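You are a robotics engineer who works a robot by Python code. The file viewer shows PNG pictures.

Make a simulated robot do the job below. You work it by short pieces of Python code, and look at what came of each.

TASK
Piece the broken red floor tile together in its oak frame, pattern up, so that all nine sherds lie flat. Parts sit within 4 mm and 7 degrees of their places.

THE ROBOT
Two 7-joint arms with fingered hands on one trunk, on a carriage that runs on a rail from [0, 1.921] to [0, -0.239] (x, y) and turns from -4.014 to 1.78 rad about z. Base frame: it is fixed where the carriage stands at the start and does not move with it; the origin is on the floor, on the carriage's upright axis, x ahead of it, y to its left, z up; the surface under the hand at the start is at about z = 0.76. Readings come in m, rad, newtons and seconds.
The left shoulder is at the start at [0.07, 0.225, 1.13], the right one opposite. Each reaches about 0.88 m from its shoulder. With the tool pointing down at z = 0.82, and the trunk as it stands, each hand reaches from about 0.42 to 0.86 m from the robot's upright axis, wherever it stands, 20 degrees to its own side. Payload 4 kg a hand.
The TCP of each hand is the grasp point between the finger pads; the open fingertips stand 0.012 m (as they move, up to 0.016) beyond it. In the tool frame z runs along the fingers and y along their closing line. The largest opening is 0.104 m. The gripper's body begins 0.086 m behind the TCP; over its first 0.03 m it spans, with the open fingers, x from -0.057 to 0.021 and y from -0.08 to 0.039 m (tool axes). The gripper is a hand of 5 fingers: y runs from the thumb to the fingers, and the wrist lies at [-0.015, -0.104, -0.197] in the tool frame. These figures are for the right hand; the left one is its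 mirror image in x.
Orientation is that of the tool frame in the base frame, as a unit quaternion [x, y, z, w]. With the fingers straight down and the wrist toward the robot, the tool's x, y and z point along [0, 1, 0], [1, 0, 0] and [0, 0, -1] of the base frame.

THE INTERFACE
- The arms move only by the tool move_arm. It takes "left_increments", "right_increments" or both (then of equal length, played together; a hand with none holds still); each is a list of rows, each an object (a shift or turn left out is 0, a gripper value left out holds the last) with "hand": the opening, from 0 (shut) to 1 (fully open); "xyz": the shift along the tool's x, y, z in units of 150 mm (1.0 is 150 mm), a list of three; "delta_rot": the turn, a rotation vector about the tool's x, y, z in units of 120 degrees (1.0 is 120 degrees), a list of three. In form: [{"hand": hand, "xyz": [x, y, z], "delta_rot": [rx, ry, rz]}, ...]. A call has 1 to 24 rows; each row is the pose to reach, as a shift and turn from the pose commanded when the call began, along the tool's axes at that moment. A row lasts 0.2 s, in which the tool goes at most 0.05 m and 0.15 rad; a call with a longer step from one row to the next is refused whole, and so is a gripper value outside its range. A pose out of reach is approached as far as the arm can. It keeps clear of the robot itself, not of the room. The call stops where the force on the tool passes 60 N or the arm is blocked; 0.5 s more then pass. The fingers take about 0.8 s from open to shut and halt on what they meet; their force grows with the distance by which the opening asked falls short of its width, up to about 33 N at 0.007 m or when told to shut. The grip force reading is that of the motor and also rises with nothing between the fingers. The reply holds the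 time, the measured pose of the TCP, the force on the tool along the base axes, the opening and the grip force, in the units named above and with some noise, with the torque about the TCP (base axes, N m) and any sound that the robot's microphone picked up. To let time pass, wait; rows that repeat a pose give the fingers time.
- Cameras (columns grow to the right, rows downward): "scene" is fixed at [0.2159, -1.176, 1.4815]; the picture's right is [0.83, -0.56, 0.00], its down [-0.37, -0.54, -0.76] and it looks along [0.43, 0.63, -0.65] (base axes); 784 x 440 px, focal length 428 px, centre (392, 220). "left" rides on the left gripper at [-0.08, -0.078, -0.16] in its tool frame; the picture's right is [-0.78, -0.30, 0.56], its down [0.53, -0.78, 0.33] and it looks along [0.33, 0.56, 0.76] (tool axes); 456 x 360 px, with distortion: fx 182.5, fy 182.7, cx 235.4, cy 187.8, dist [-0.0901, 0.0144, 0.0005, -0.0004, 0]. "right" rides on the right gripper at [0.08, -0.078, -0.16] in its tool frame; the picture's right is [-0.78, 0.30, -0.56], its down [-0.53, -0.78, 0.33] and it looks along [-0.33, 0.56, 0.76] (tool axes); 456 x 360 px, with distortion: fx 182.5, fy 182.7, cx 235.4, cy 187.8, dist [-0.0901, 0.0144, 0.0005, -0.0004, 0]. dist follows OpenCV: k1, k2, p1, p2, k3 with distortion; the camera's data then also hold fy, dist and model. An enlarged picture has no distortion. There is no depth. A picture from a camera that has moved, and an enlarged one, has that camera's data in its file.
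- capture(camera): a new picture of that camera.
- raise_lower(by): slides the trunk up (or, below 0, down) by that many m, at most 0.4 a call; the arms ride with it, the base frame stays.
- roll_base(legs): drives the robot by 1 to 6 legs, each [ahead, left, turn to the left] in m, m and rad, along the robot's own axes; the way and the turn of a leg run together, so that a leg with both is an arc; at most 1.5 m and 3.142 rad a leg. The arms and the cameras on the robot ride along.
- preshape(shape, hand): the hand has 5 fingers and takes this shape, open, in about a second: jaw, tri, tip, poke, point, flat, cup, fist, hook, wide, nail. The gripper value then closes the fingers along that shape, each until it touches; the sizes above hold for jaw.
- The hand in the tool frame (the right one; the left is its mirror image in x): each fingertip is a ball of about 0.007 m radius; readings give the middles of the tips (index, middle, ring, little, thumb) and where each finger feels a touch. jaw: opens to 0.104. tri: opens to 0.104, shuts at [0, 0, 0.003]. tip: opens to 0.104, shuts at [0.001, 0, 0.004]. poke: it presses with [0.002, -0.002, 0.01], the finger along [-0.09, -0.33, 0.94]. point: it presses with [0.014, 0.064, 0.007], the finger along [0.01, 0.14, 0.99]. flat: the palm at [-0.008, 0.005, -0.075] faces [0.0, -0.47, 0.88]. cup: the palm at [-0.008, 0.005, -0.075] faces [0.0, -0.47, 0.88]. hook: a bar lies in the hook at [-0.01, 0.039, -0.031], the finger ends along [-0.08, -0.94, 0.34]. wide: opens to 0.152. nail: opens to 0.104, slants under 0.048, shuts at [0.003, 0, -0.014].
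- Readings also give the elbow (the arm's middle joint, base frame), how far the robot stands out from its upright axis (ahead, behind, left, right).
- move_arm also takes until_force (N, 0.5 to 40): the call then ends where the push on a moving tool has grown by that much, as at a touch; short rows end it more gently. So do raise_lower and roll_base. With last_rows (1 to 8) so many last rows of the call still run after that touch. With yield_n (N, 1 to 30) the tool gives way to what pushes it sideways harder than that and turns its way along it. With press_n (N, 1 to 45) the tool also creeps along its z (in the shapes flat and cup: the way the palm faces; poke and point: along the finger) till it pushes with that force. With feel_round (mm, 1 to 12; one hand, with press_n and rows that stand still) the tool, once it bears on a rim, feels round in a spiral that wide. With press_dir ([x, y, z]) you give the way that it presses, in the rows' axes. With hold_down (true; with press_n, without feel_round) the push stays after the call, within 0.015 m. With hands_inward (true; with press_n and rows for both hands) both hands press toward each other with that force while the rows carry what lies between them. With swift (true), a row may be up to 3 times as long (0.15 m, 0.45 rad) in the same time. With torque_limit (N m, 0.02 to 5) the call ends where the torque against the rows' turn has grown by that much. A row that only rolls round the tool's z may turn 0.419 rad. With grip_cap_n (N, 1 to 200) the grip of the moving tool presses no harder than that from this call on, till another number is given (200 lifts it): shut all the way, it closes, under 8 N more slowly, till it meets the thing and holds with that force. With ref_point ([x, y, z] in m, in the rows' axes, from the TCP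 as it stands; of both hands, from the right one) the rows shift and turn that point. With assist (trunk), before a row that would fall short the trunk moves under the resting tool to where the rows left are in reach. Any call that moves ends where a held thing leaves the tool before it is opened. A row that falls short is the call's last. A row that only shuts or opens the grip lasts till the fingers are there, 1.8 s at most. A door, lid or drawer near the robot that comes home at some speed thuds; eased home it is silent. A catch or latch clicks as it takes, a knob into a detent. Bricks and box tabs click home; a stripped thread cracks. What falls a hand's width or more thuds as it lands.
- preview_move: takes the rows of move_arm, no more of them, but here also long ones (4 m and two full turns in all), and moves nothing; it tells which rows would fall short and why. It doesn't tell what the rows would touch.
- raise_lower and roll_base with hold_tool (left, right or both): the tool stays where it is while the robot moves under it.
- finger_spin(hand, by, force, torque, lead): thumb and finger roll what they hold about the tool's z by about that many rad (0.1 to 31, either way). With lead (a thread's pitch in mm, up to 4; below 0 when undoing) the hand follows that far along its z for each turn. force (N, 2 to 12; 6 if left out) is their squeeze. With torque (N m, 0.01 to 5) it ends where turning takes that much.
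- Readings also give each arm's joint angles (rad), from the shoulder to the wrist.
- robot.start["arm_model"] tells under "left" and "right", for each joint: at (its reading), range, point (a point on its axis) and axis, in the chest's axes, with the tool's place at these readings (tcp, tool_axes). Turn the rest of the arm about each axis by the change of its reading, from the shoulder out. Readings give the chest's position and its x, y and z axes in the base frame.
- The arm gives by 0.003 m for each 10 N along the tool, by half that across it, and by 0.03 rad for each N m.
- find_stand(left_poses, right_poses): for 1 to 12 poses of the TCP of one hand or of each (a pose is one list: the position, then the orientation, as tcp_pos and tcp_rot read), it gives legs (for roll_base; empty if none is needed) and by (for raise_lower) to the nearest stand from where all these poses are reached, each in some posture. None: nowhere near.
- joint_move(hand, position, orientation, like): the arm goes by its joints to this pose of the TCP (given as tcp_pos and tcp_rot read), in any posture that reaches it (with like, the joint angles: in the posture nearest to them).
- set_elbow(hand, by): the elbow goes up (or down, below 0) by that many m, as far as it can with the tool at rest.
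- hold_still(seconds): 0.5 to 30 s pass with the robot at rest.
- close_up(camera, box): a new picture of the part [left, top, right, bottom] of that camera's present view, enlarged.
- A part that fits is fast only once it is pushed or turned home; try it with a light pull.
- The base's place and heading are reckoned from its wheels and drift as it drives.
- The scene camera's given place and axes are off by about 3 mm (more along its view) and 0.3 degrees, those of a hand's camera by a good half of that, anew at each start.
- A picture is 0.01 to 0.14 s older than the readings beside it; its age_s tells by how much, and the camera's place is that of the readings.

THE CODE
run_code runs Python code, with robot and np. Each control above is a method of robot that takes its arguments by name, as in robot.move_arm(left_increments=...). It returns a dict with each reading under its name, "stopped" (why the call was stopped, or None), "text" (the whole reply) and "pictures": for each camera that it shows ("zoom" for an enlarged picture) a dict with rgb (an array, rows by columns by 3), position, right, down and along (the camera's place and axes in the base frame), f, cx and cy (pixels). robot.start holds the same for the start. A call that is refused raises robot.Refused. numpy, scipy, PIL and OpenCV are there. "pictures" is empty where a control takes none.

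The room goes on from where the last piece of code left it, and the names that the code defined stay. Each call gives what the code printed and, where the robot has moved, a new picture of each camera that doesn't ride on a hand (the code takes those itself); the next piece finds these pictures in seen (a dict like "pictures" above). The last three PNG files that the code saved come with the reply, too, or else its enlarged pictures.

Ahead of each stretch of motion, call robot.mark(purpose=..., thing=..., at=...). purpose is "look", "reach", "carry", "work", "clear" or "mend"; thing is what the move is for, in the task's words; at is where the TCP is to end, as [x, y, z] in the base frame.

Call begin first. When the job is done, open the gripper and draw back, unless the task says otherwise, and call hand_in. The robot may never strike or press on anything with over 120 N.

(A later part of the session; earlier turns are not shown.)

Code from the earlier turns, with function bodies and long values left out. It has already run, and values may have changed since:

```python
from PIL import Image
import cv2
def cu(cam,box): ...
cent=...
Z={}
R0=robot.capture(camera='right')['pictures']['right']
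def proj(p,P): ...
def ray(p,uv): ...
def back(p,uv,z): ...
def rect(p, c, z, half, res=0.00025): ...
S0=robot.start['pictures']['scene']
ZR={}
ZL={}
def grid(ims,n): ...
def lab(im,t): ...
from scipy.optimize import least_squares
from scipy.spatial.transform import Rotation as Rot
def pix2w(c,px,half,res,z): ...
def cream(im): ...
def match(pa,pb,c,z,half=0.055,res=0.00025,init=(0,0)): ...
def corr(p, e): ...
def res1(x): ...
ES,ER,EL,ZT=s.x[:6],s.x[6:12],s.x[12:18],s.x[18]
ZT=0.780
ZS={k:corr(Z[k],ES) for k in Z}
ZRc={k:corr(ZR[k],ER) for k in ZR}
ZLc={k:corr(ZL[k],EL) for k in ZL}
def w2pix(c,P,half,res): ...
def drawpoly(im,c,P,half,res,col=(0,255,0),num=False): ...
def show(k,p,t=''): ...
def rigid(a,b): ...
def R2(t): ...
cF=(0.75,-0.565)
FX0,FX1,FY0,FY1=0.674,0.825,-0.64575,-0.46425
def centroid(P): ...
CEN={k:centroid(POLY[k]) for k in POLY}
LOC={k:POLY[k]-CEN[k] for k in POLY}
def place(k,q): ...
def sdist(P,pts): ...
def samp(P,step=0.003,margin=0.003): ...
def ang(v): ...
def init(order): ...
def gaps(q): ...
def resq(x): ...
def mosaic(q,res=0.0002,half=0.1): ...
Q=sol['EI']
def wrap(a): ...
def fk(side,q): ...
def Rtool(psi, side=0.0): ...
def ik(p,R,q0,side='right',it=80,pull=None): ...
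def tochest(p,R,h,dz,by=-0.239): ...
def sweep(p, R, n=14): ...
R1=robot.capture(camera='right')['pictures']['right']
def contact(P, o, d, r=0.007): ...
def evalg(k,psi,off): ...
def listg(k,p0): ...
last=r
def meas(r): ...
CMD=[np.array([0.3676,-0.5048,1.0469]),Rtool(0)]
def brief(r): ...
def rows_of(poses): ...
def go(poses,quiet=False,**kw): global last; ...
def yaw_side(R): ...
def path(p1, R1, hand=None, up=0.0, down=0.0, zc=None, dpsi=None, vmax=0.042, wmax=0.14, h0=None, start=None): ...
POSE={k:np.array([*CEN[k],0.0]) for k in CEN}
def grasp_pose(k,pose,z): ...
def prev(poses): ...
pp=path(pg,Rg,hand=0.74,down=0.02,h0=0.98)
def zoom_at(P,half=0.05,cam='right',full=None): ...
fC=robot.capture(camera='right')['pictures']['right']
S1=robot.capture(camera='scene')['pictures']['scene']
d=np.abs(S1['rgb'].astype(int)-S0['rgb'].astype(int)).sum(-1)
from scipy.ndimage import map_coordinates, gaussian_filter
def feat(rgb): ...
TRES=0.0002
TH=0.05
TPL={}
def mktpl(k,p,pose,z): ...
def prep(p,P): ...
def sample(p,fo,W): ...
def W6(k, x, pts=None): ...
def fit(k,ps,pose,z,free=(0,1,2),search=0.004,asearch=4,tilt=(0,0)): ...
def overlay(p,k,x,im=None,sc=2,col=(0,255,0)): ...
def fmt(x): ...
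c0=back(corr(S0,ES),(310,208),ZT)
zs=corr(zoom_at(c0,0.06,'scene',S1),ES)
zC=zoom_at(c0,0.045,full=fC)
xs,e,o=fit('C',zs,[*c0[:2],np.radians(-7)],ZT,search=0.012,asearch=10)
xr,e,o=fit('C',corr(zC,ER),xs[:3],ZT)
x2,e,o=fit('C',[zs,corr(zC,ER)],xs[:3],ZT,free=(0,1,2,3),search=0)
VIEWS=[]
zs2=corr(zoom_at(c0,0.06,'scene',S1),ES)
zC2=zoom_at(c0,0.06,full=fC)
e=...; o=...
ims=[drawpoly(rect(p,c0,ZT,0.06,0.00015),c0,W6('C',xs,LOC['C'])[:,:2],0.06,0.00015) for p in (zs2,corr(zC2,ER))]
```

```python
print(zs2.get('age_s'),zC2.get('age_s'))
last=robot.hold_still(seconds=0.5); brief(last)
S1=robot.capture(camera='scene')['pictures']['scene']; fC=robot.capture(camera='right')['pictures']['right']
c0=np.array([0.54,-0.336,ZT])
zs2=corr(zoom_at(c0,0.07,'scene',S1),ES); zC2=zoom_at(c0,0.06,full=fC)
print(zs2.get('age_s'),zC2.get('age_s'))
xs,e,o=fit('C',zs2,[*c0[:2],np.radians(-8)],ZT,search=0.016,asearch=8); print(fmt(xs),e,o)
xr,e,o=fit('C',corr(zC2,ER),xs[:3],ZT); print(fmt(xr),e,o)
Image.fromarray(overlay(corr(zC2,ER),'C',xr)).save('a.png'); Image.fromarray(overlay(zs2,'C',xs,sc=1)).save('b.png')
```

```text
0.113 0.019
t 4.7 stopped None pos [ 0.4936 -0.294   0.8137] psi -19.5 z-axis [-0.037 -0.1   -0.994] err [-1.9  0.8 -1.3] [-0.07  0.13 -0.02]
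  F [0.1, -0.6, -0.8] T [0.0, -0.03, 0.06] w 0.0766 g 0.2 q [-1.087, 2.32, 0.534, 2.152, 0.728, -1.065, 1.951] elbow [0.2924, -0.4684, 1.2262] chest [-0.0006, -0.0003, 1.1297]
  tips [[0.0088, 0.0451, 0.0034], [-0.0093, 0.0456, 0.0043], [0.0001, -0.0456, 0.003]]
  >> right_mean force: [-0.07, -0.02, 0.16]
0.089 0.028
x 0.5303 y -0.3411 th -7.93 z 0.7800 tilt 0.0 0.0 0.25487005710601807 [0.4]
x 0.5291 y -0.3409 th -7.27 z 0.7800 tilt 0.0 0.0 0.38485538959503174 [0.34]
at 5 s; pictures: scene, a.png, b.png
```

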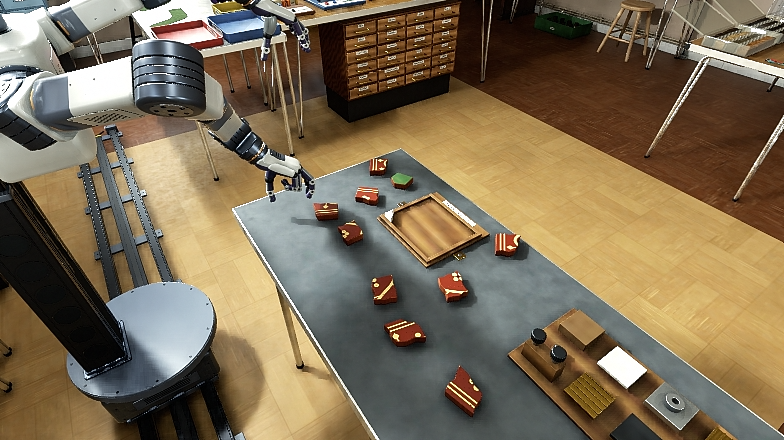

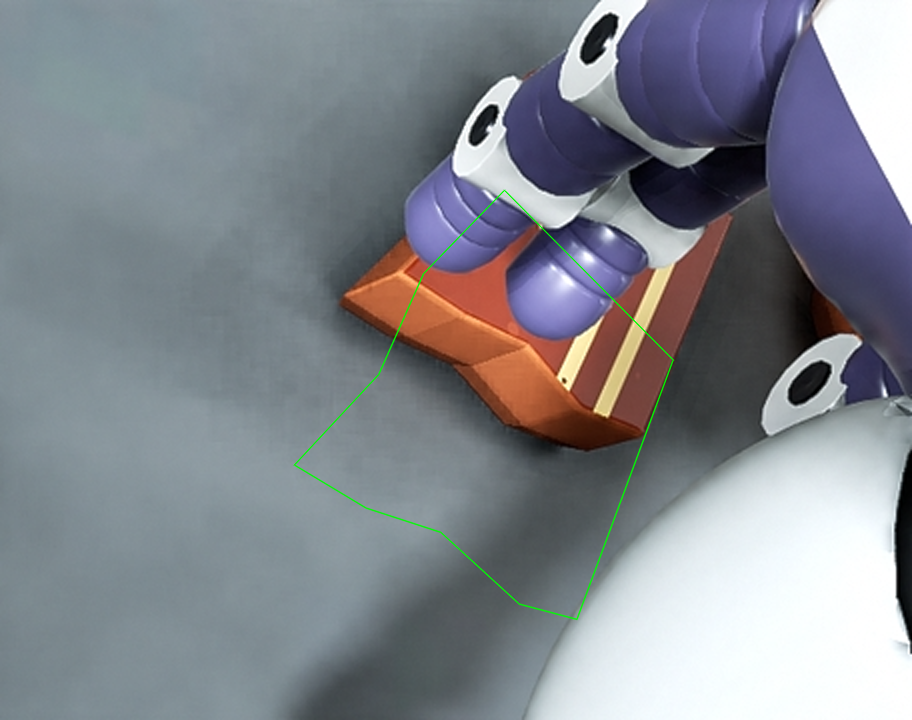

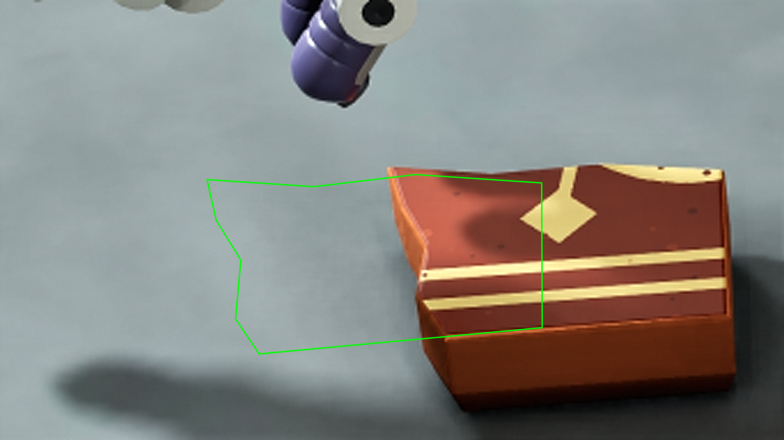

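```python
c0=back(corr(S1,ES),(326,208),ZT); print(c0)
zs2=corr(zoom_at(c0,0.07,'scene',S1),ES); zC2=zoom_at(c0,0.06,full=fC)
print(zs2.get('age_s'),zC2.get('age_s'))
xs,e,o=fit('C',zs2,[*c0[:2],np.radians(-10)],ZT,search=0.012,asearch=10); print(fmt(xs),e,o)
xr,e,o=fit('C',corr(zC2,ER),xs[:3],ZT,search=0); print(fmt(xr),e,o)
Image.fromarray(overlay(corr(zC2,ER),'C',xs)).save('a.png'); Image.fromarray(overlay(zs2,'C',xs,sc=1)).save('b.png')
```

```text
[ 0.5621363  -0.35393175  0.78      ]
0.089 0.028
x 0.5613 y -0.3570 th -8.20 z 0.7800 tilt 0.0 0.0 0.03083082288503647 [1.0]
x 0.5609 y -0.3570 th -8.28 z 0.7800 tilt 0.0 0.0 0.1424093097448349 [0.28]
at 5 s; pictures: a.png, b.png
```

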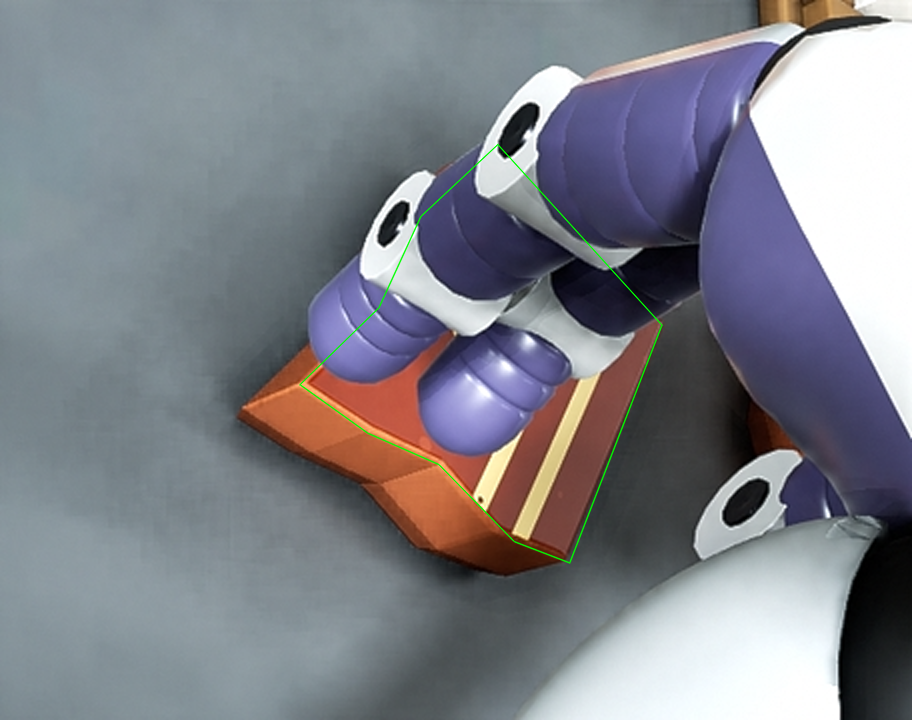

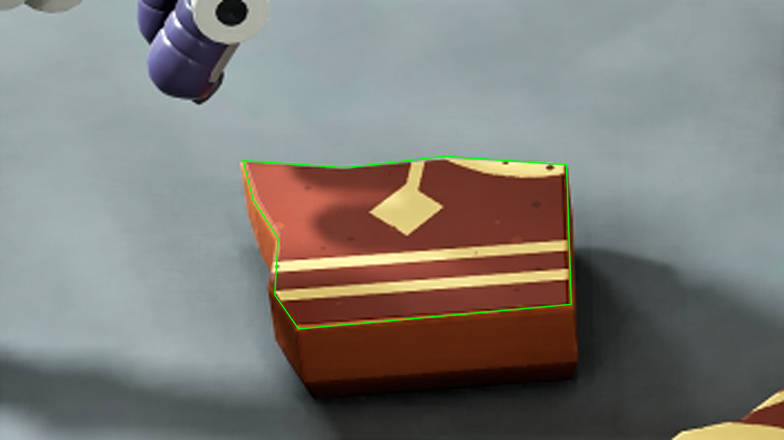

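```python
def sync(r=None):
    r=last if r is None else r
    CMD[0],CMD[1]=meas(r)
POSE['C']=xs[:3].copy(); sync()
pg,Rg=grasp_pose('C',POSE['C'],0.7787)
robot.mark(purpose='reach',thing='red sherd (far left corner of the tile)',at=[float(v) for v in pg])
pp=path(pg+[0,0,0.022],Rg,down=0.012)
print([np.round(p,3) for p,_,_ in pp]); prev(pp)
go(pp)
def look(k,pose,z,free=(0,1,2),search=0.003,half=0.043,save='a.png',tilt=(0,0)):
    f=robot.capture(camera='right')['pictures']['right']
    p=zoom_at([*pose[:2],z],half,full=f); pc=corr(p,ER)
    x,e,o=fit(k,pc,pose[:3],z,free=free,search=search,tilt=tilt); print(k,'hand:',fmt(x),'rms %.3f'%e,o)
    if save: Image.fromarray(overlay(pc,k,x)).save(save)
    return x,p,e
x,p,e=look('C',POSE['C'],ZT)
print(fmt(fit('C',corr(p,ER),x[:3],ZT,free=(0,1,2,3),search=0)[0]))
VIEWS.append(('C1','C','right',p)); VIEWS.append(('C1','C','scene',zoom_at([*x[:2],ZT],0.06,'scene',S1)))
```

```text
[array([ 0.501, -0.301,  0.814]), array([ 0.52 , -0.319,  0.813]), array([ 0.541, -0.339,  0.813]), array([ 0.56 , -0.356,  0.811]), array([ 0.561, -0.357,  0.801])]
every row is in reach
right fingertips at the last pose, as now bent (base frame): [[0.606, -0.371, 0.797], [0.598, -0.387, 0.799], [0.547, -0.372, 0.859], [0.541, -0.38, 0.867], [0.521, -0.337, 0.799]]
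t 6.2 stopped None pos [ 0.5626 -0.3578  0.8018] psi -27.5 z-axis [-0.047 -0.092 -0.995] err [ 1.3 -0.8  1.1] [ 0.06 -0.07  0.16]
  F [0.5, -0.5, 0.4] T [0.0, -0.02, -0.04] w 0.0766 g 0.0 q [-1.138, 2.332, 0.534, 1.847, 0.866, -0.927, 1.838] elbow [0.3002, -0.463, 1.2143] chest [-0.0007, -0.0003, 1.1297]
  tips [[0.0088, 0.0451, 0.0034], [-0.0094, 0.0473, 0.0038], [0.0001, -0.0456, 0.003]]
  >> right joints allow a turn about the tool's z of: [0.524, -1.92]
C hand: x 0.5615 y -0.3567 th -7.99 z 0.7800 tilt 0.0 0.0 rms 0.023 [1.0]
x 0.5616 y -0.3573 th -7.95 z 0.7793 tilt 0.0 0.0
at 6 s; pictures: scene, a.png
```

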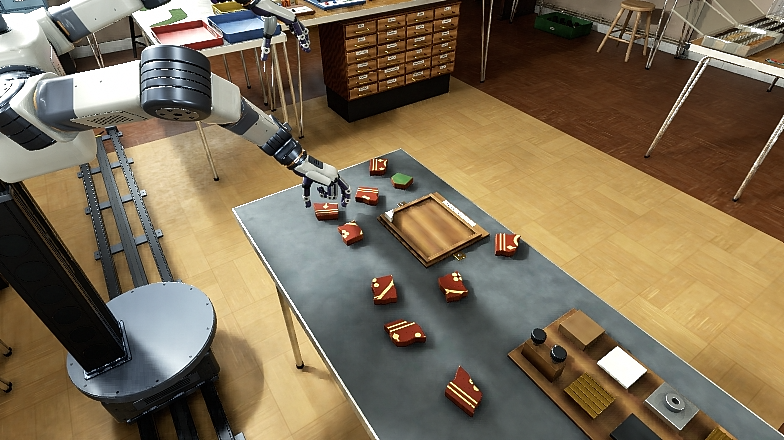

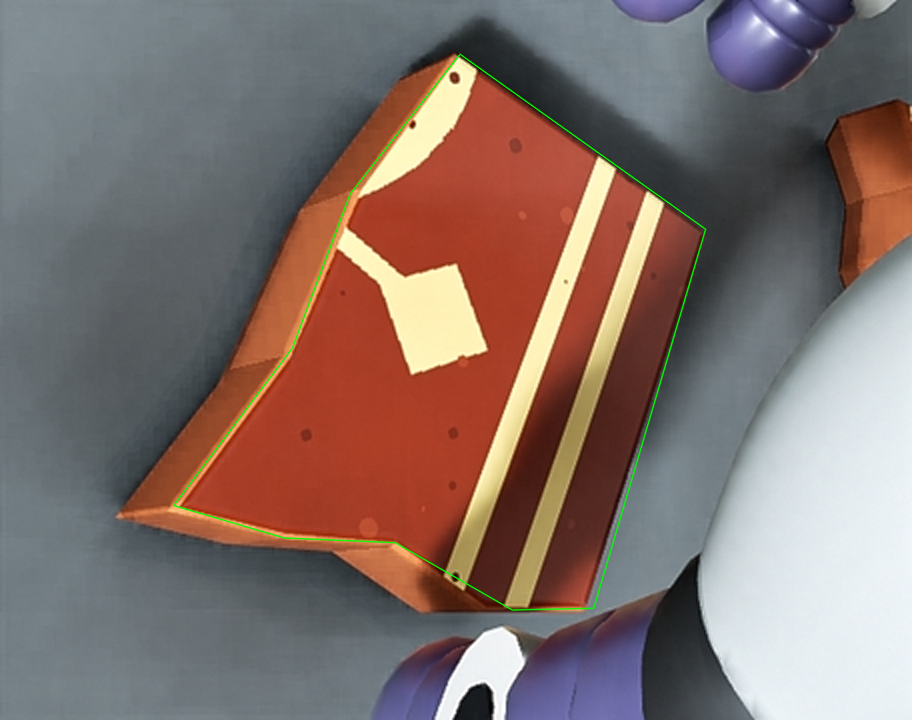

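```python
POSE['C']=x[:3].copy(); sync()
pg,Rg=grasp_pose('C',POSE['C'],0.7785)
pp=path(pg,Rg,hand=0.68,h0=0.74,vmax=0.015)
print(len(pp))
go(pp)
go([(CMD[0],CMD[1],0.0)],grip_cap_n=15)
x,p,e=look('C',POSE['C'],ZT)
x6,e,o=fit('C',corr(p,ER),x[:3],ZT,free=range(6),search=0); print(fmt(x6),e)
zs=corr(zoom_at([*x[:2],ZT],0.07,'scene',S1),ES); Image.fromarray(zs['rgb']).save('b.png')
```

```text
3
t 7.3 stopped None pos [ 0.5614 -0.3566  0.7801] psi -27.6 z-axis [-0.046 -0.091 -0.995] err [-0.1  0.1  1.6] [ 0.11 -0.17 -0.15]
  F [-0.2, -0.7, 0.4] T [0.01, -0.04, -0.02] w 0.0731 g 0.1 q [-1.166, 2.4, 0.463, 1.82, 0.82, -0.867, 1.95] elbow [0.316, -0.4457, 1.2166] chest [0.0001, 0.0003, 1.1331]
  tips [[0.0085, 0.0419, 0.004], [-0.0086, 0.0418, 0.0045], [0.0003, -0.0428, 0.004]]
  >> right joints allow a turn about the tool's z of: [0.175, -1.571]
t 9.1 stopped None pos [ 0.5613 -0.3567  0.7799] psi -27.6 z-axis [-0.047 -0.089 -0.995] err [-0.2  0.   1.4] [ 0.21 -0.11 -0.15]
  F [0.9, 0.4, 0.4] T [-0.01, 0.0, -0.02] w 0.0507 g 15.3 q [-1.168, 2.4, 0.463, 1.82, 0.82, -0.867, 1.948] elbow [0.313, -0.4488, 1.215] chest [0.0002, 0.0003, 1.1331]
  tips [[0.0092, 0.0311, 0.0033], [-0.0078, 0.0315, 0.0041], [-0.0002, -0.0357, 0.0025]]
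  >> right_mean force: [-0.01, -0.15, 0.13]
  >> right_touch: [[0.0089, 0.0275, 0.004], [-0.0074, 0.0263, 0.0044], -, -, [0.0005, -0.0316, 0.0033]]
  >> right joints allow a turn about the tool's z of: [0.175, -1.571]
C hand: x 0.5589 y -0.3549 th -7.71 z 0.7800 tilt 0.0 0.0 rms 0.054 [0.95]
x 0.5592 y -0.3561 th -7.59 z 0.7786 tilt -0.7 0.2 0.05427560582756996
at 9 s; pictures: scene, a.png, b.png
```

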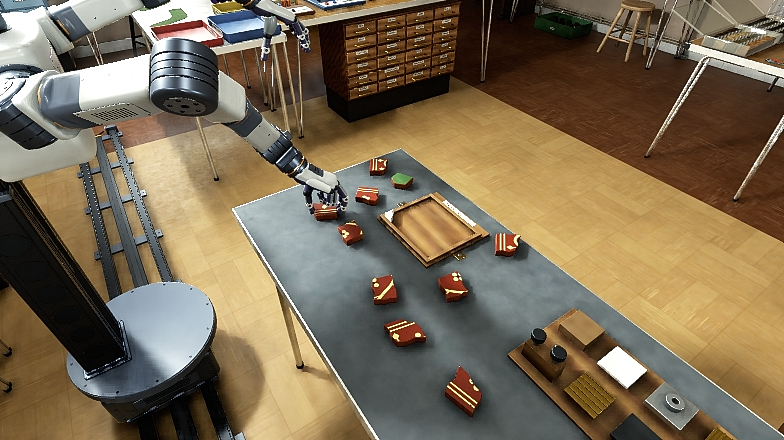

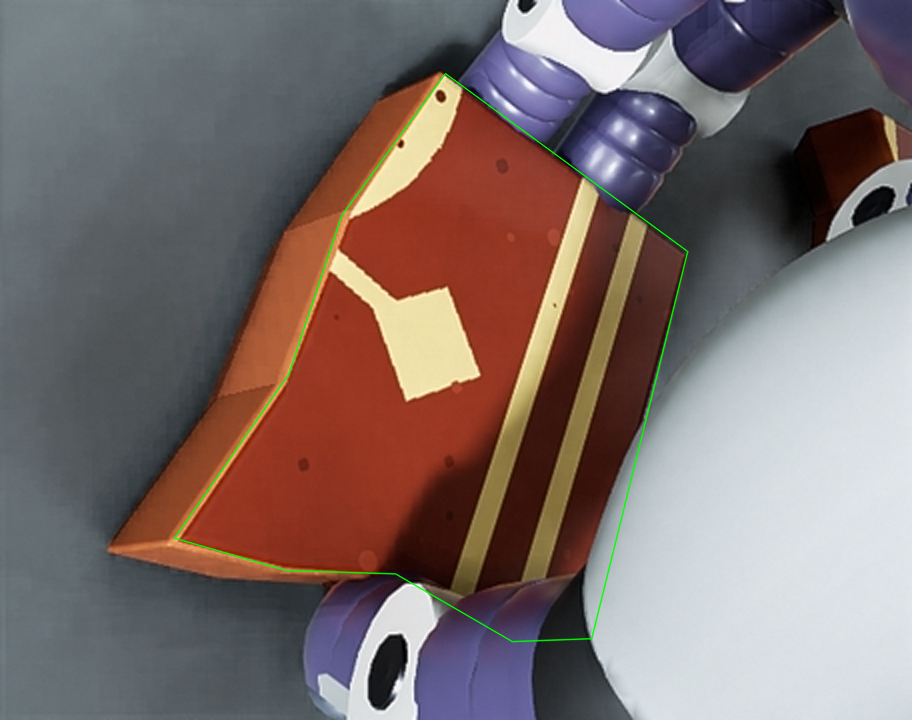

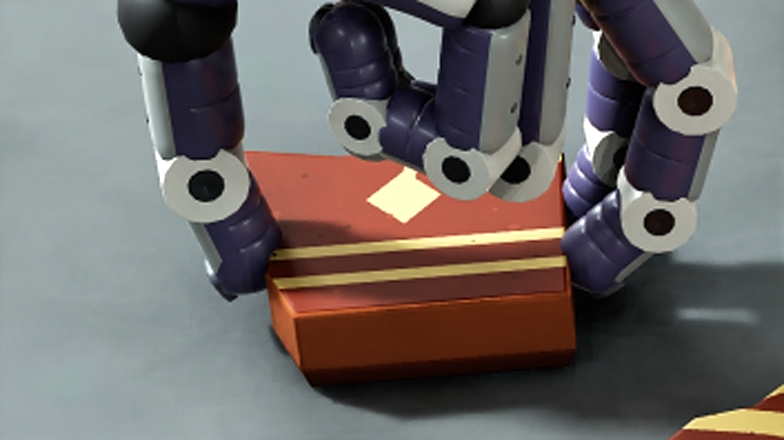

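```python
def campose_tool(p):
    # tool pose from the camera's given pose (more digits than the quaternion)
    Rc=np.stack([p['right'],p['down'],p['along']],1); U,_,Vt=np.linalg.svd(Rc); Rc=U@Vt
    Rt=Rc@RCT.T; return np.array(p['position'])-Rt@PCT,Rt
_p,_R=meas(robot.start); _Rc=np.stack([R0['right'],R0['down'],R0['along']],1)
acc=[]
for pic,rr in ((R0,robot.start),(p,last)):
    _p,_R=meas(rr); _Rc=np.stack([pic['right'],pic['down'],pic['along']],1); acc.append((_R.T@(pic['position']-_p),_R.T@_Rc))
print(acc)
PCT=np.mean([a[0] for a in acc],0); U,_,Vt=np.linalg.svd(np.mean([a[1] for a in acc],0)); RCT=U@Vt
def T_of(x):
    return np.array([x[0],x[1],x[3]]),Rot.from_rotvec([x[4],x[5],0]).as_matrix()@Rot.from_rotvec([0,0,x[2]]).as_matrix()
def x_of(pos,R):
    n=R[:,2]; ax=np.cross([0,0,1],n); a=np.arcsin(min(1,np.linalg.norm(ax))); rv=ax/(np.linalg.norm(ax)+1e-12)*a
    Rz=Rot.from_rotvec(rv).as_matrix().T@R
    return np.array([pos[0],pos[1],ang(Rz[:2,0]),pos[2],rv[0],rv[1]])
def inhand(x,p):
    pt,Rt=campose_tool(p); ps,Rs=T_of(x); return Rt.T@(ps-pt),Rt.T@Rs
def held_x(H,p):
    pt,Rt=campose_tool(p) if isinstance(p,dict) else p
    return x_of(pt+Rt@H[0],Rt@H[1])
HELD=inhand(x,p); HELD6=inhand(x6,p); print(HELD[0],HELD6[0])
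robot.mark(purpose='carry',thing='red sherd (far left corner of the tile)',at=[float(Q['C'][0]),float(Q['C'][1]),0.787])
go(path(CMD[0]+[0,0,0.075],CMD[1],vmax=0.03))
def check_held(k,save='a.png'):
    f=robot.capture(camera='right')['pictures']['right']; x0=held_x(HELD,f)
    p=zoom_at([x0[0],x0[1],x0[3]],0.043,full=f); pc=corr(p,ER)
    x,e,o=fit(k,pc,x0[:3],x0[3],free=range(6),search=0,tilt=x0[4:]); print(k,'expected',fmt(x0),'\n   seen   ',fmt(x),'rms %.3f'%e,o)
    if save: Image.fromarray(overlay(pc,k,x)).save(save)
    return x,p
xh,ph=check_held('C'); print(inhand(xh,ph)[0])
def pl(p,R): return [float(v) for v in [*p,*Rot.from_matrix(R).as_quat()]]
poses=[pl(*grasp_pose(k,POSE[k],0.779)) for k in 'EIA']+[pl(*grasp_pose(k,Q[k],0.787)) for k in 'CAB']
t=robot.find_stand(right_poses=poses); print(t)
```

```text
[(array([ 0.07763786, -0.07826351, -0.16060136]), array([[-0.77593337, -0.53487167, -0.33436188],
       [ 0.29678936, -0.77732595,  0.55475203],
       [-0.55667727,  0.33124573,  0.76191392]])), (array([ 0.08009194, -0.0775423 , -0.16014772]), array([[-0.77624271, -0.53414317, -0.33485584],
       [ 0.29418688, -0.776678  ,  0.55693934],
       [-0.55758748,  0.33376514,  0.76003609]]))]
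[-0.00073487 -0.00350632 -0.00025159] [-0.00146681 -0.00271717  0.00124099]
t 10.5 stopped None pos [ 0.5607 -0.357   0.8543] psi -27.6 z-axis [-0.047 -0.089 -0.995] err [-0.8 -0.3  0.8] [ 0.21 -0.11 -0.15]
  F [-0.2, 0.2, -1.0] T [0.03, -0.03, 0.02] w 0.0509 g 14.6 q [-0.953, 2.363, 0.44, 1.902, 0.991, -0.909, 1.785] elbow [0.2824, -0.4604, 1.2607] chest [0.0003, 0.0003, 1.1331]
  tips [[0.0092, 0.0311, 0.0033], [-0.0095, 0.0311, 0.0043], [-0.0002, -0.0357, 0.0025]]
  >> right_touch: [[0.008, 0.0268, 0.0041], [-0.0085, 0.0259, 0.0037], -, -, [0.0003, -0.0317, 0.0023]]
  >> right joints allow a turn about the tool's z of: [0.873, -0.698]
C expected x 0.5597 y -0.3561 th -7.63 z 0.8539 tilt -0.1 0.0 
   seen    x 0.5598 y -0.3575 th -7.81 z 0.8523 tilt 0.3 -0.6 rms 0.059 [0.96]
[-0.00175718 -0.00273275  0.00139941]
{'stopped': None, 'text': 'legs: None\nby: None', 'legs': None, 'by': None, 'pictures': {}}
at 10 s; pictures: scene, a.png
```

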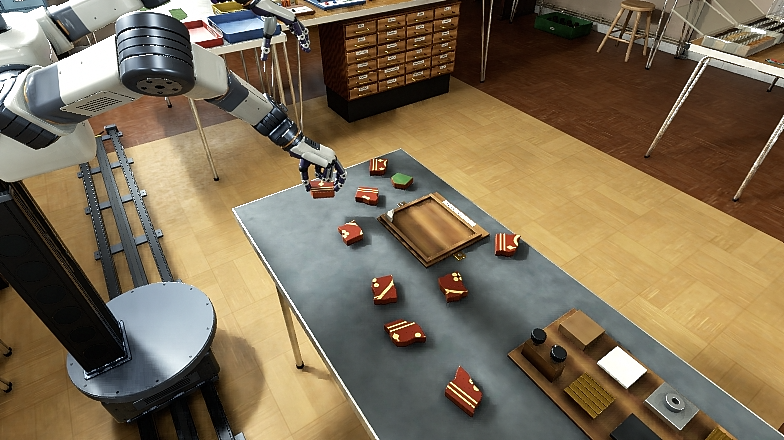

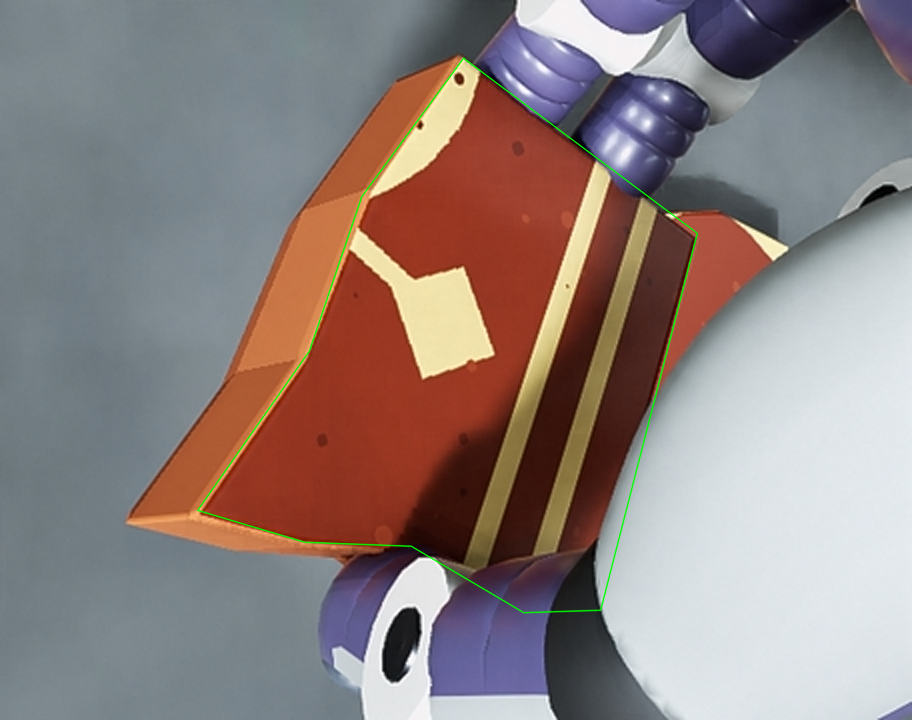

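```python
def camtool(pic,tp,tq):
    _R=Rot.from_quat(tq).as_matrix(); _Rc=np.stack([pic['right'],pic['down'],pic['along']],1)
    return np.round(_R.T@(pic['position']-np.array(tp))*1000,1),np.round(np.degrees(Rot.from_matrix(_R.T@_Rc@RCT.T).as_rotvec()),2)
print(camtool(R0,robot.start['right_tcp_pos'],robot.start['right_tcp_rot']))
print(camtool(R1,[0.3676,-0.5048,1.0469],[0.707,0.707,0.001,0]))
print(camtool(zC,[0.4933,-0.2941,0.8138],[0.816,0.576,-0.044,0.031]))
print(camtool(p,[0.5613,-0.3567,0.7799],Rot.from_matrix(meas(last)[1]).as_quat()))
print(camtool(ph,last['right_tcp_pos'],last['right_tcp_rot']))
rr=robot.capture(camera='right'); print(rr['text']); print(rr.keys())
for nm,ps in zip(['pickE','pickI','pickA','placeC','placeA','placeB'],poses):
    t=robot.find_stand(right_poses=[ps]); print(nm,t['legs'],t['by'])
```

```text
(array([  77.6,  -78.3, -160.6]), array([ 0.09, -0.  , -0.03]))
(array([  77.6,  -78.4, -160.6]), array([ 0.09, -0.01, -0.1 ]))
(array([  78.4,  -76.8, -161.5]), array([-0.05,  0.16, -0.02]))
(array([  80.1,  -77.5, -160.1]), array([-0.09,  0.  ,  0.03]))
(array([  80.1,  -76.1, -159.4]), array([-0.1 , -0.09, -0.05]))
taken
dict_keys(['stopped', 'text', 'taken', 'pictures'])
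pickE None None
pickI None None
pickA [[0.0, -0.1501, 0.0], [0.0, 0.0, 1.047]] -0.1
placeC None None
placeA [[0.0001, -0.2395, 0.0], [0.0, 0.0, 1.047]] -0.1
placeB [[0.0001, -0.2395, 0.0], [0.0, 0.0, 0.524]] -0.1
at 10 s; pictures: scene
```

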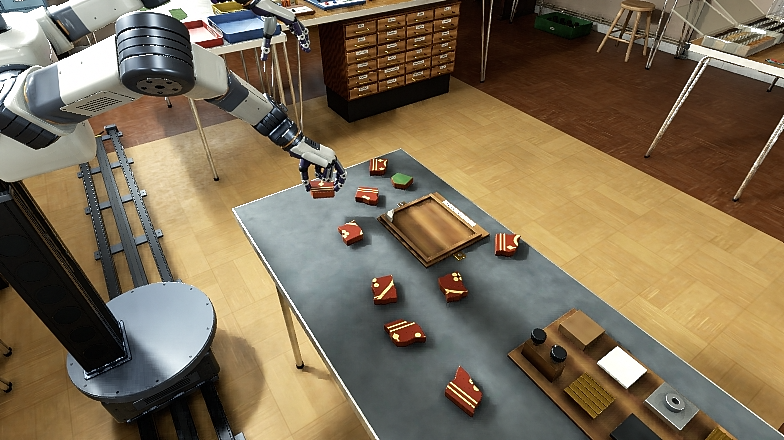

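```python
sh=np.array([0.07,-0.225,1.133])
for dd in (0.62,0.635,0.645,0.655,0.665,0.68):
    a=np.radians(-40); R=Rtool(a); w=sh+dd*np.array([np.cos(a)*np.cos(0.1),np.sin(a)*np.cos(0.1),-np.sin(0.1)])
    pt=w-R@[-0.015,-0.104,-0.197]
    t=robot.preview_move(right_increments=rows_of([(pt,R,None)])); print(dd,np.round(pt,3),t['text'].split('right fingertips')[0])
pE,RE=grasp_pose('E',POSE['E'],0.779)
for b in (0.0,0.01,0.02,0.03,0.04,0.06):
    t=robot.find_stand(right_poses=[pl(pE-b*np.array([0.876,-0.48,0]),RE)]); print(b,t['legs'],t['by'])
```

```text
0.62 [ 0.632 -0.677  0.874] every row is in reach

0.635 [ 0.643 -0.686  0.873] right hand would fall short: row 1 (row 1: joint 1 at its end (1 is at the shoulder); short by 0.022 m and 0.017 rad; another posture of the arm reaches the last pose; with assist the robot looks for a place from which the rows are in reach)

0.645 [ 0.651 -0.693  0.872] right hand would fall short: row 1 (row 1: joint 1 at its end (1 is at the shoulder); short by 0.035 m and 0.017 rad; another posture of the arm reaches the last pose; with assist the robot looks for a place from which the rows are in reach)

0.655 [ 0.659 -0.699  0.871] right hand would fall short: row 1 (row 1: joint 1 at its end (1 is at the shoulder); short by 0.05 m and 0.035 rad; another posture of the arm reaches the last pose; with assist the robot looks for a place from which the rows are in reach)

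0.665 [ 0.666 -0.706  0.87 ] right hand would fall short: row 1 (row 1: joint 1 at its end (1 is at the shoulder); short by 0.064 m and 0.052 rad; the last pose is in reach with the trunk moved by -0.05 m; with assist the robot looks for a place from which the rows are in reach)

0.68 [ 0.678 -0.715  0.868] right hand would fall short: row 1 (row 1: joint 1 at its end (1 is at the shoulder); short by 0.081 m and 0.052 rad; no clear posture reaches the last pose from here; it does with the tool turned by [-0.332, -0.401, 0.0] rad about the base axes; with assist the robot looks for a place from which the rows are in reach)

0.0 None None
0.01 None None
0.02 None None
0.03 [[0.0001, -0.2395, 0.0], [0.0, 0.0, 0.524]] -0.1
0.04 [[0.0001, -0.2395, 0.0], [0.0, 0.0, 0.524]] -0.1
0.06 [[0.0001, -0.2395, 0.0], [0.0, 0.0, 0.524]] -0.1
at 10 s; pictures: scene
```

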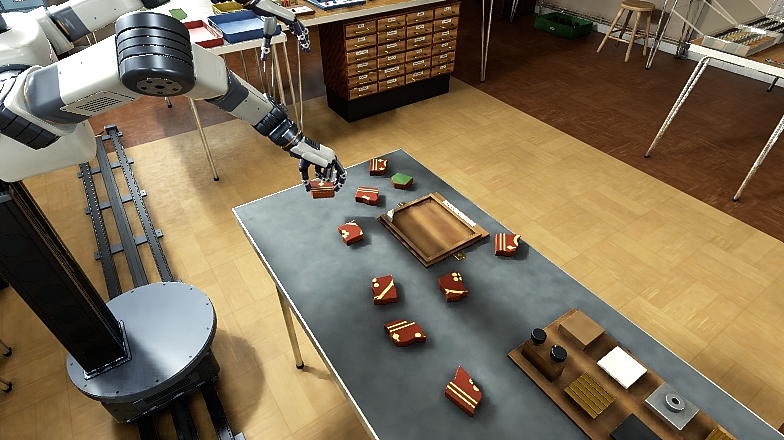

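```python
last=robot.roll_base(legs=[[0.0,-0.2395,0.0]]); sync(); brief(last); print(last['robot x, y, heading'])
last=robot.roll_base(legs=[[0.0,0.0,0.63]],hold_tool='right'); sync(); brief(last); print(last['robot x, y, heading'],last['chest axes'])
```

```text
t 12.9 stopped None pos [ 0.5616 -0.5948  0.8542] psi -27.5 z-axis [-0.045 -0.091 -0.995] err [0. 0. 0.] [0. 0. 0.]
  F [-0.6, 0.3, -1.2] T [-0.04, -0.01, 0.02] w 0.0498 g 15.2 q [-0.953, 2.363, 0.44, 1.902, 0.991, -0.908, 1.787] elbow [0.2824, -0.6969, 1.262] chest [-0.0001, -0.2388, 1.1309]
  tips [[0.0075, 0.0313, 0.0039], [-0.0095, 0.0311, 0.0043], [-0.0013, -0.0353, 0.0034]]
  >> right_touch: [[0.0084, 0.027, 0.0042], [-0.0086, 0.0258, 0.0049], -, -, [-0.0006, -0.0304, 0.003]]
[0.0028, -0.242, 0.004]
t 19.5 stopped None pos [ 0.5604 -0.5964  0.8537] psi -27.3 z-axis [-0.043 -0.094 -0.995] err [0. 0. 0.] [0. 0. 0.]
  F [-0.3, 0.0, -0.4] T [0.03, 0.02, -0.01] w 0.0491 g 15.2 q [0.234, 2.232, -1.189, 2.201, 0.618, -0.677, 2.087] elbow [0.3232, -0.6298, 1.324] chest [-0.0001, -0.2394, 1.1341]
  tips [[0.0093, 0.0297, 0.0041], [-0.0095, 0.0311, 0.0043], [-0.0007, -0.0374, 0.0029]]
  >> right_touch: [[0.0076, 0.0261, 0.0045], [-0.0091, 0.0255, 0.0042], -, -, [-0.001, -0.0315, 0.003]]
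[0.0007, -0.2407, 0.631] [[0.8083, 0.5887, 0.0], [-0.5887, 0.8083, 0.0], [0.0, 0.0, 1.0]]
at 20 s; pictures: scene
```

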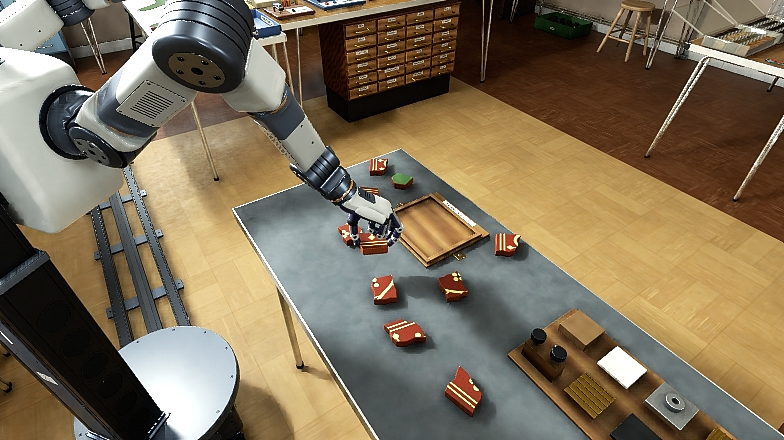

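```python
xh,ph=check_held('C'); print(inhand(xh,ph)[0]); print(camtool(ph,last['right_tcp_pos'],last['right_tcp_rot']))
f=robot.capture(camera='right')['pictures']['right']
pf=zoom_at([0.75,-0.555,0.776],0.13,full=f); FRV=[pf]
im=rect(corr(pf,ER),cF,0.776,0.125,0.00025); drawpoly(im,cF,[(FX0,FY0),(FX0,FY1),(FX1,FY1),(FX1,FY0)],0.125,0.00025)
Image.fromarray(im).save('b.png')
pg,Rg=grasp_pose('C',Q['C']+[-0.003,-0.003,0],0.94)
pp=path(pg,Rg); print(len(pp)); prev(pp)
```

```text
C expected x 0.5590 y -0.5966 th -7.47 z 0.8555 tilt -0.1 -0.0 
   seen    x 0.5591 y -0.5980 th -6.77 z 0.8539 tilt -0.9 -0.2 rms 0.056 [0.96]
[-0.00185479 -0.0028154   0.00147675]
(array([  78.3,  -75.1, -162.2]), array([0.13, 0.15, 0.04]))
17
every row is in reach
right fingertips at the last pose, as now bent (base frame): [[0.788, -0.47, 0.936], [0.806, -0.469, 0.938], [0.814, -0.505, 1.008], [0.825, -0.506, 1.015], [0.795, -0.537, 0.937]]
at 20 s; pictures: scene, a.png, b.png
```

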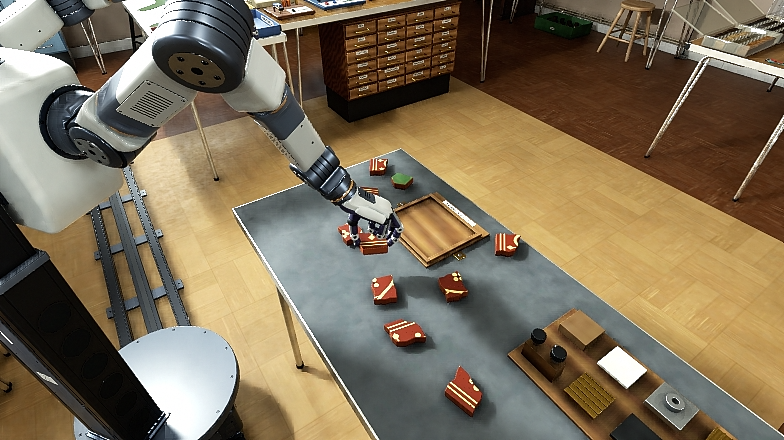

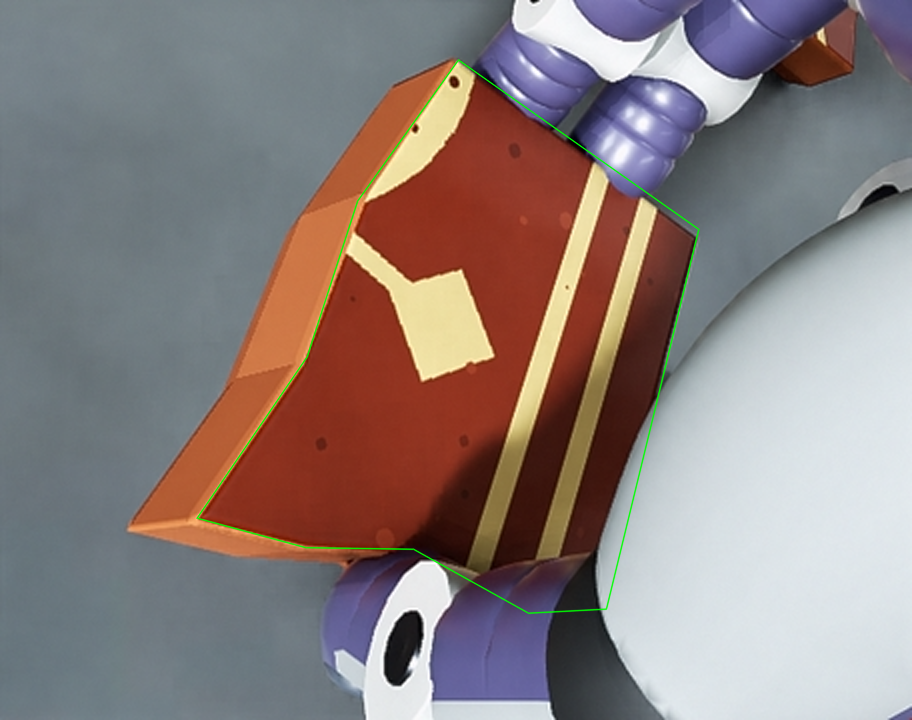

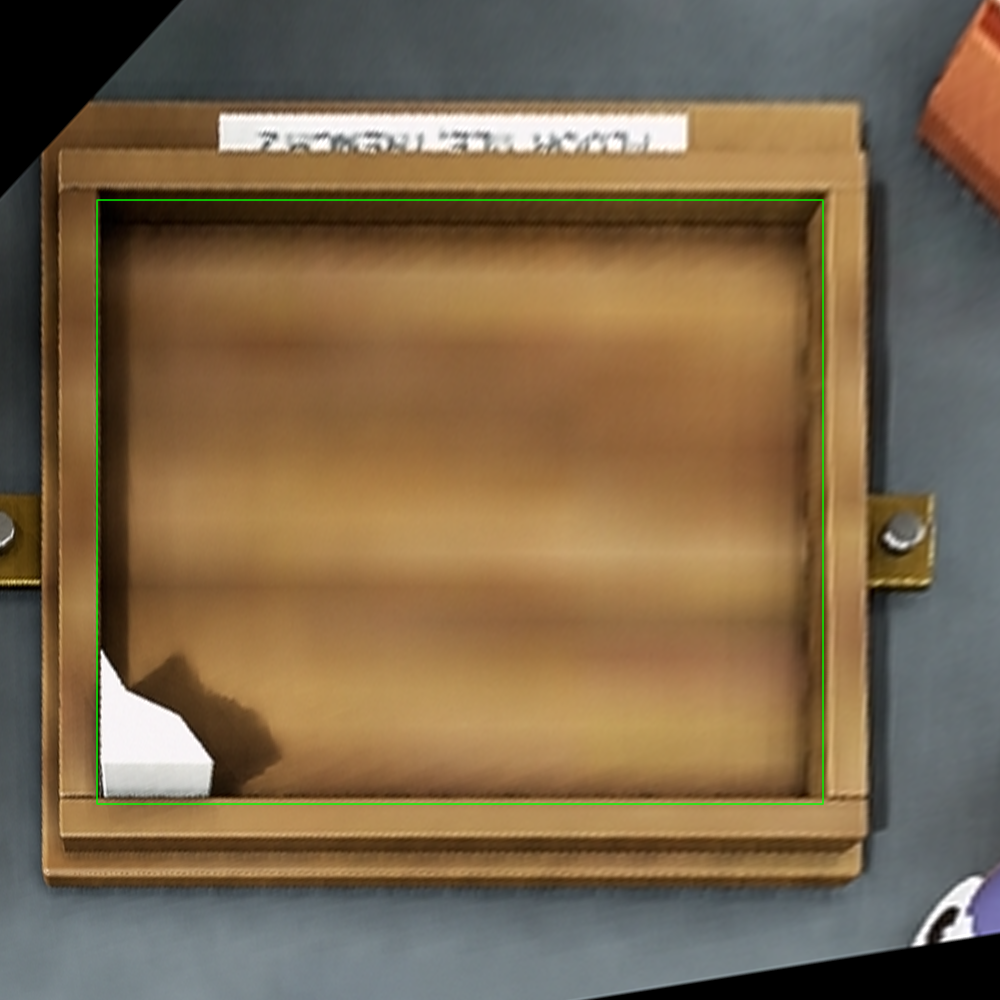

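```python
go(pp)
last=robot.raise_lower(by=-0.12); sync(); brief(last)
xh,ph=check_held('C'); print(inhand(xh,ph)[0]); print(camtool(ph,last['right_tcp_pos'],last['right_tcp_rot']))
def frame_view(cam='right',z=0.776,half=0.11,res=0.00022):
    f=robot.capture(camera=cam)['pictures'][cam]
    pf=zoom_at([0.7495,-0.555,z],0.135,cam,full=f); pc=corr(pf,ER if cam=='right' else ES)
    c=(0.7495,-0.555)
    im=rect(pc,c,z,half,res); drawpoly(im,c,[(FX0,FY0),(FX0,FY1),(FX1,FY1),(FX1,FY0)],half,res)
    return pf,im
pf,im=frame_view(); Image.fromarray(im).save('b.png')
zs=zoom_at([0.77,-0.52,0.79],0.11,'scene',S0); Image.fromarray(zs['rgb']).resize((1568,880),Image.LANCZOS).save('c.png')
```

```text
t 23.5 stopped None pos [ 0.7968 -0.4995  0.9403] psi 88.9 z-axis [ 0.106  0.005 -0.994] err [ 1.6 -0.5  0.3] [ 0.4  -0.08 -0.13]
  F [-0.6, -0.5, -1.4] T [0.03, 0.0, 0.01] w 0.0495 g 15.3 q [-0.976, 2.056, 0.054, 0.635, 0.08, 1.372, 1.216] elbow [0.4842, -0.538, 1.2091] chest [-0.0002, -0.2396, 1.1343]
  tips [[0.0093, 0.0297, 0.0041], [-0.008, 0.0295, 0.0032], [-0.0007, -0.0374, 0.0029]]
  >> right_touch: [[0.0081, 0.0261, 0.0047], [-0.0081, 0.0261, 0.0029], -, -, [-0.0013, -0.0317, 0.0024]]
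  >> right joints allow a turn about the tool's z of: [1.745, 0.0]
t 25.5 stopped None pos [ 0.7956 -0.5     0.8222] psi 88.8 z-axis [ 0.106  0.003 -0.994] err [0. 0. 0.] [0. 0. 0.]
  F [-0.6, -0.1, -1.2] T [-0.01, -0.01, 0.02] w 0.0495 g 15.2 q [-0.977, 2.063, 0.037, 0.635, 0.101, 1.37, 1.208] elbow [0.4818, -0.5352, 1.0873] chest [-0.0007, -0.2414, 1.0167]
  tips [[0.0093, 0.0297, 0.0041], [-0.008, 0.0295, 0.0032], [-0.0007, -0.0374, 0.0029]]
  >> right_touch: [[0.008, 0.0262, 0.0039], [-0.0073, 0.026, 0.0029], -, -, [-0.0009, -0.032, 0.0032]]
C expected x 0.7945 y -0.5036 th 108.79 z 0.8225 tilt 0.3 -0.4 
   seen    x 0.7950 y -0.5039 th 109.49 z 0.8222 tilt 0.6 -1.9 rms 0.038 [0.85]
[-1.21352069e-03 -3.84483675e-03  5.46434260e-05]
(array([  80.6,  -78.4, -160.3]), array([-0.07, -0.06, -0.1 ]))
at 26 s; pictures: scene, a.png, b.png, c.png
```

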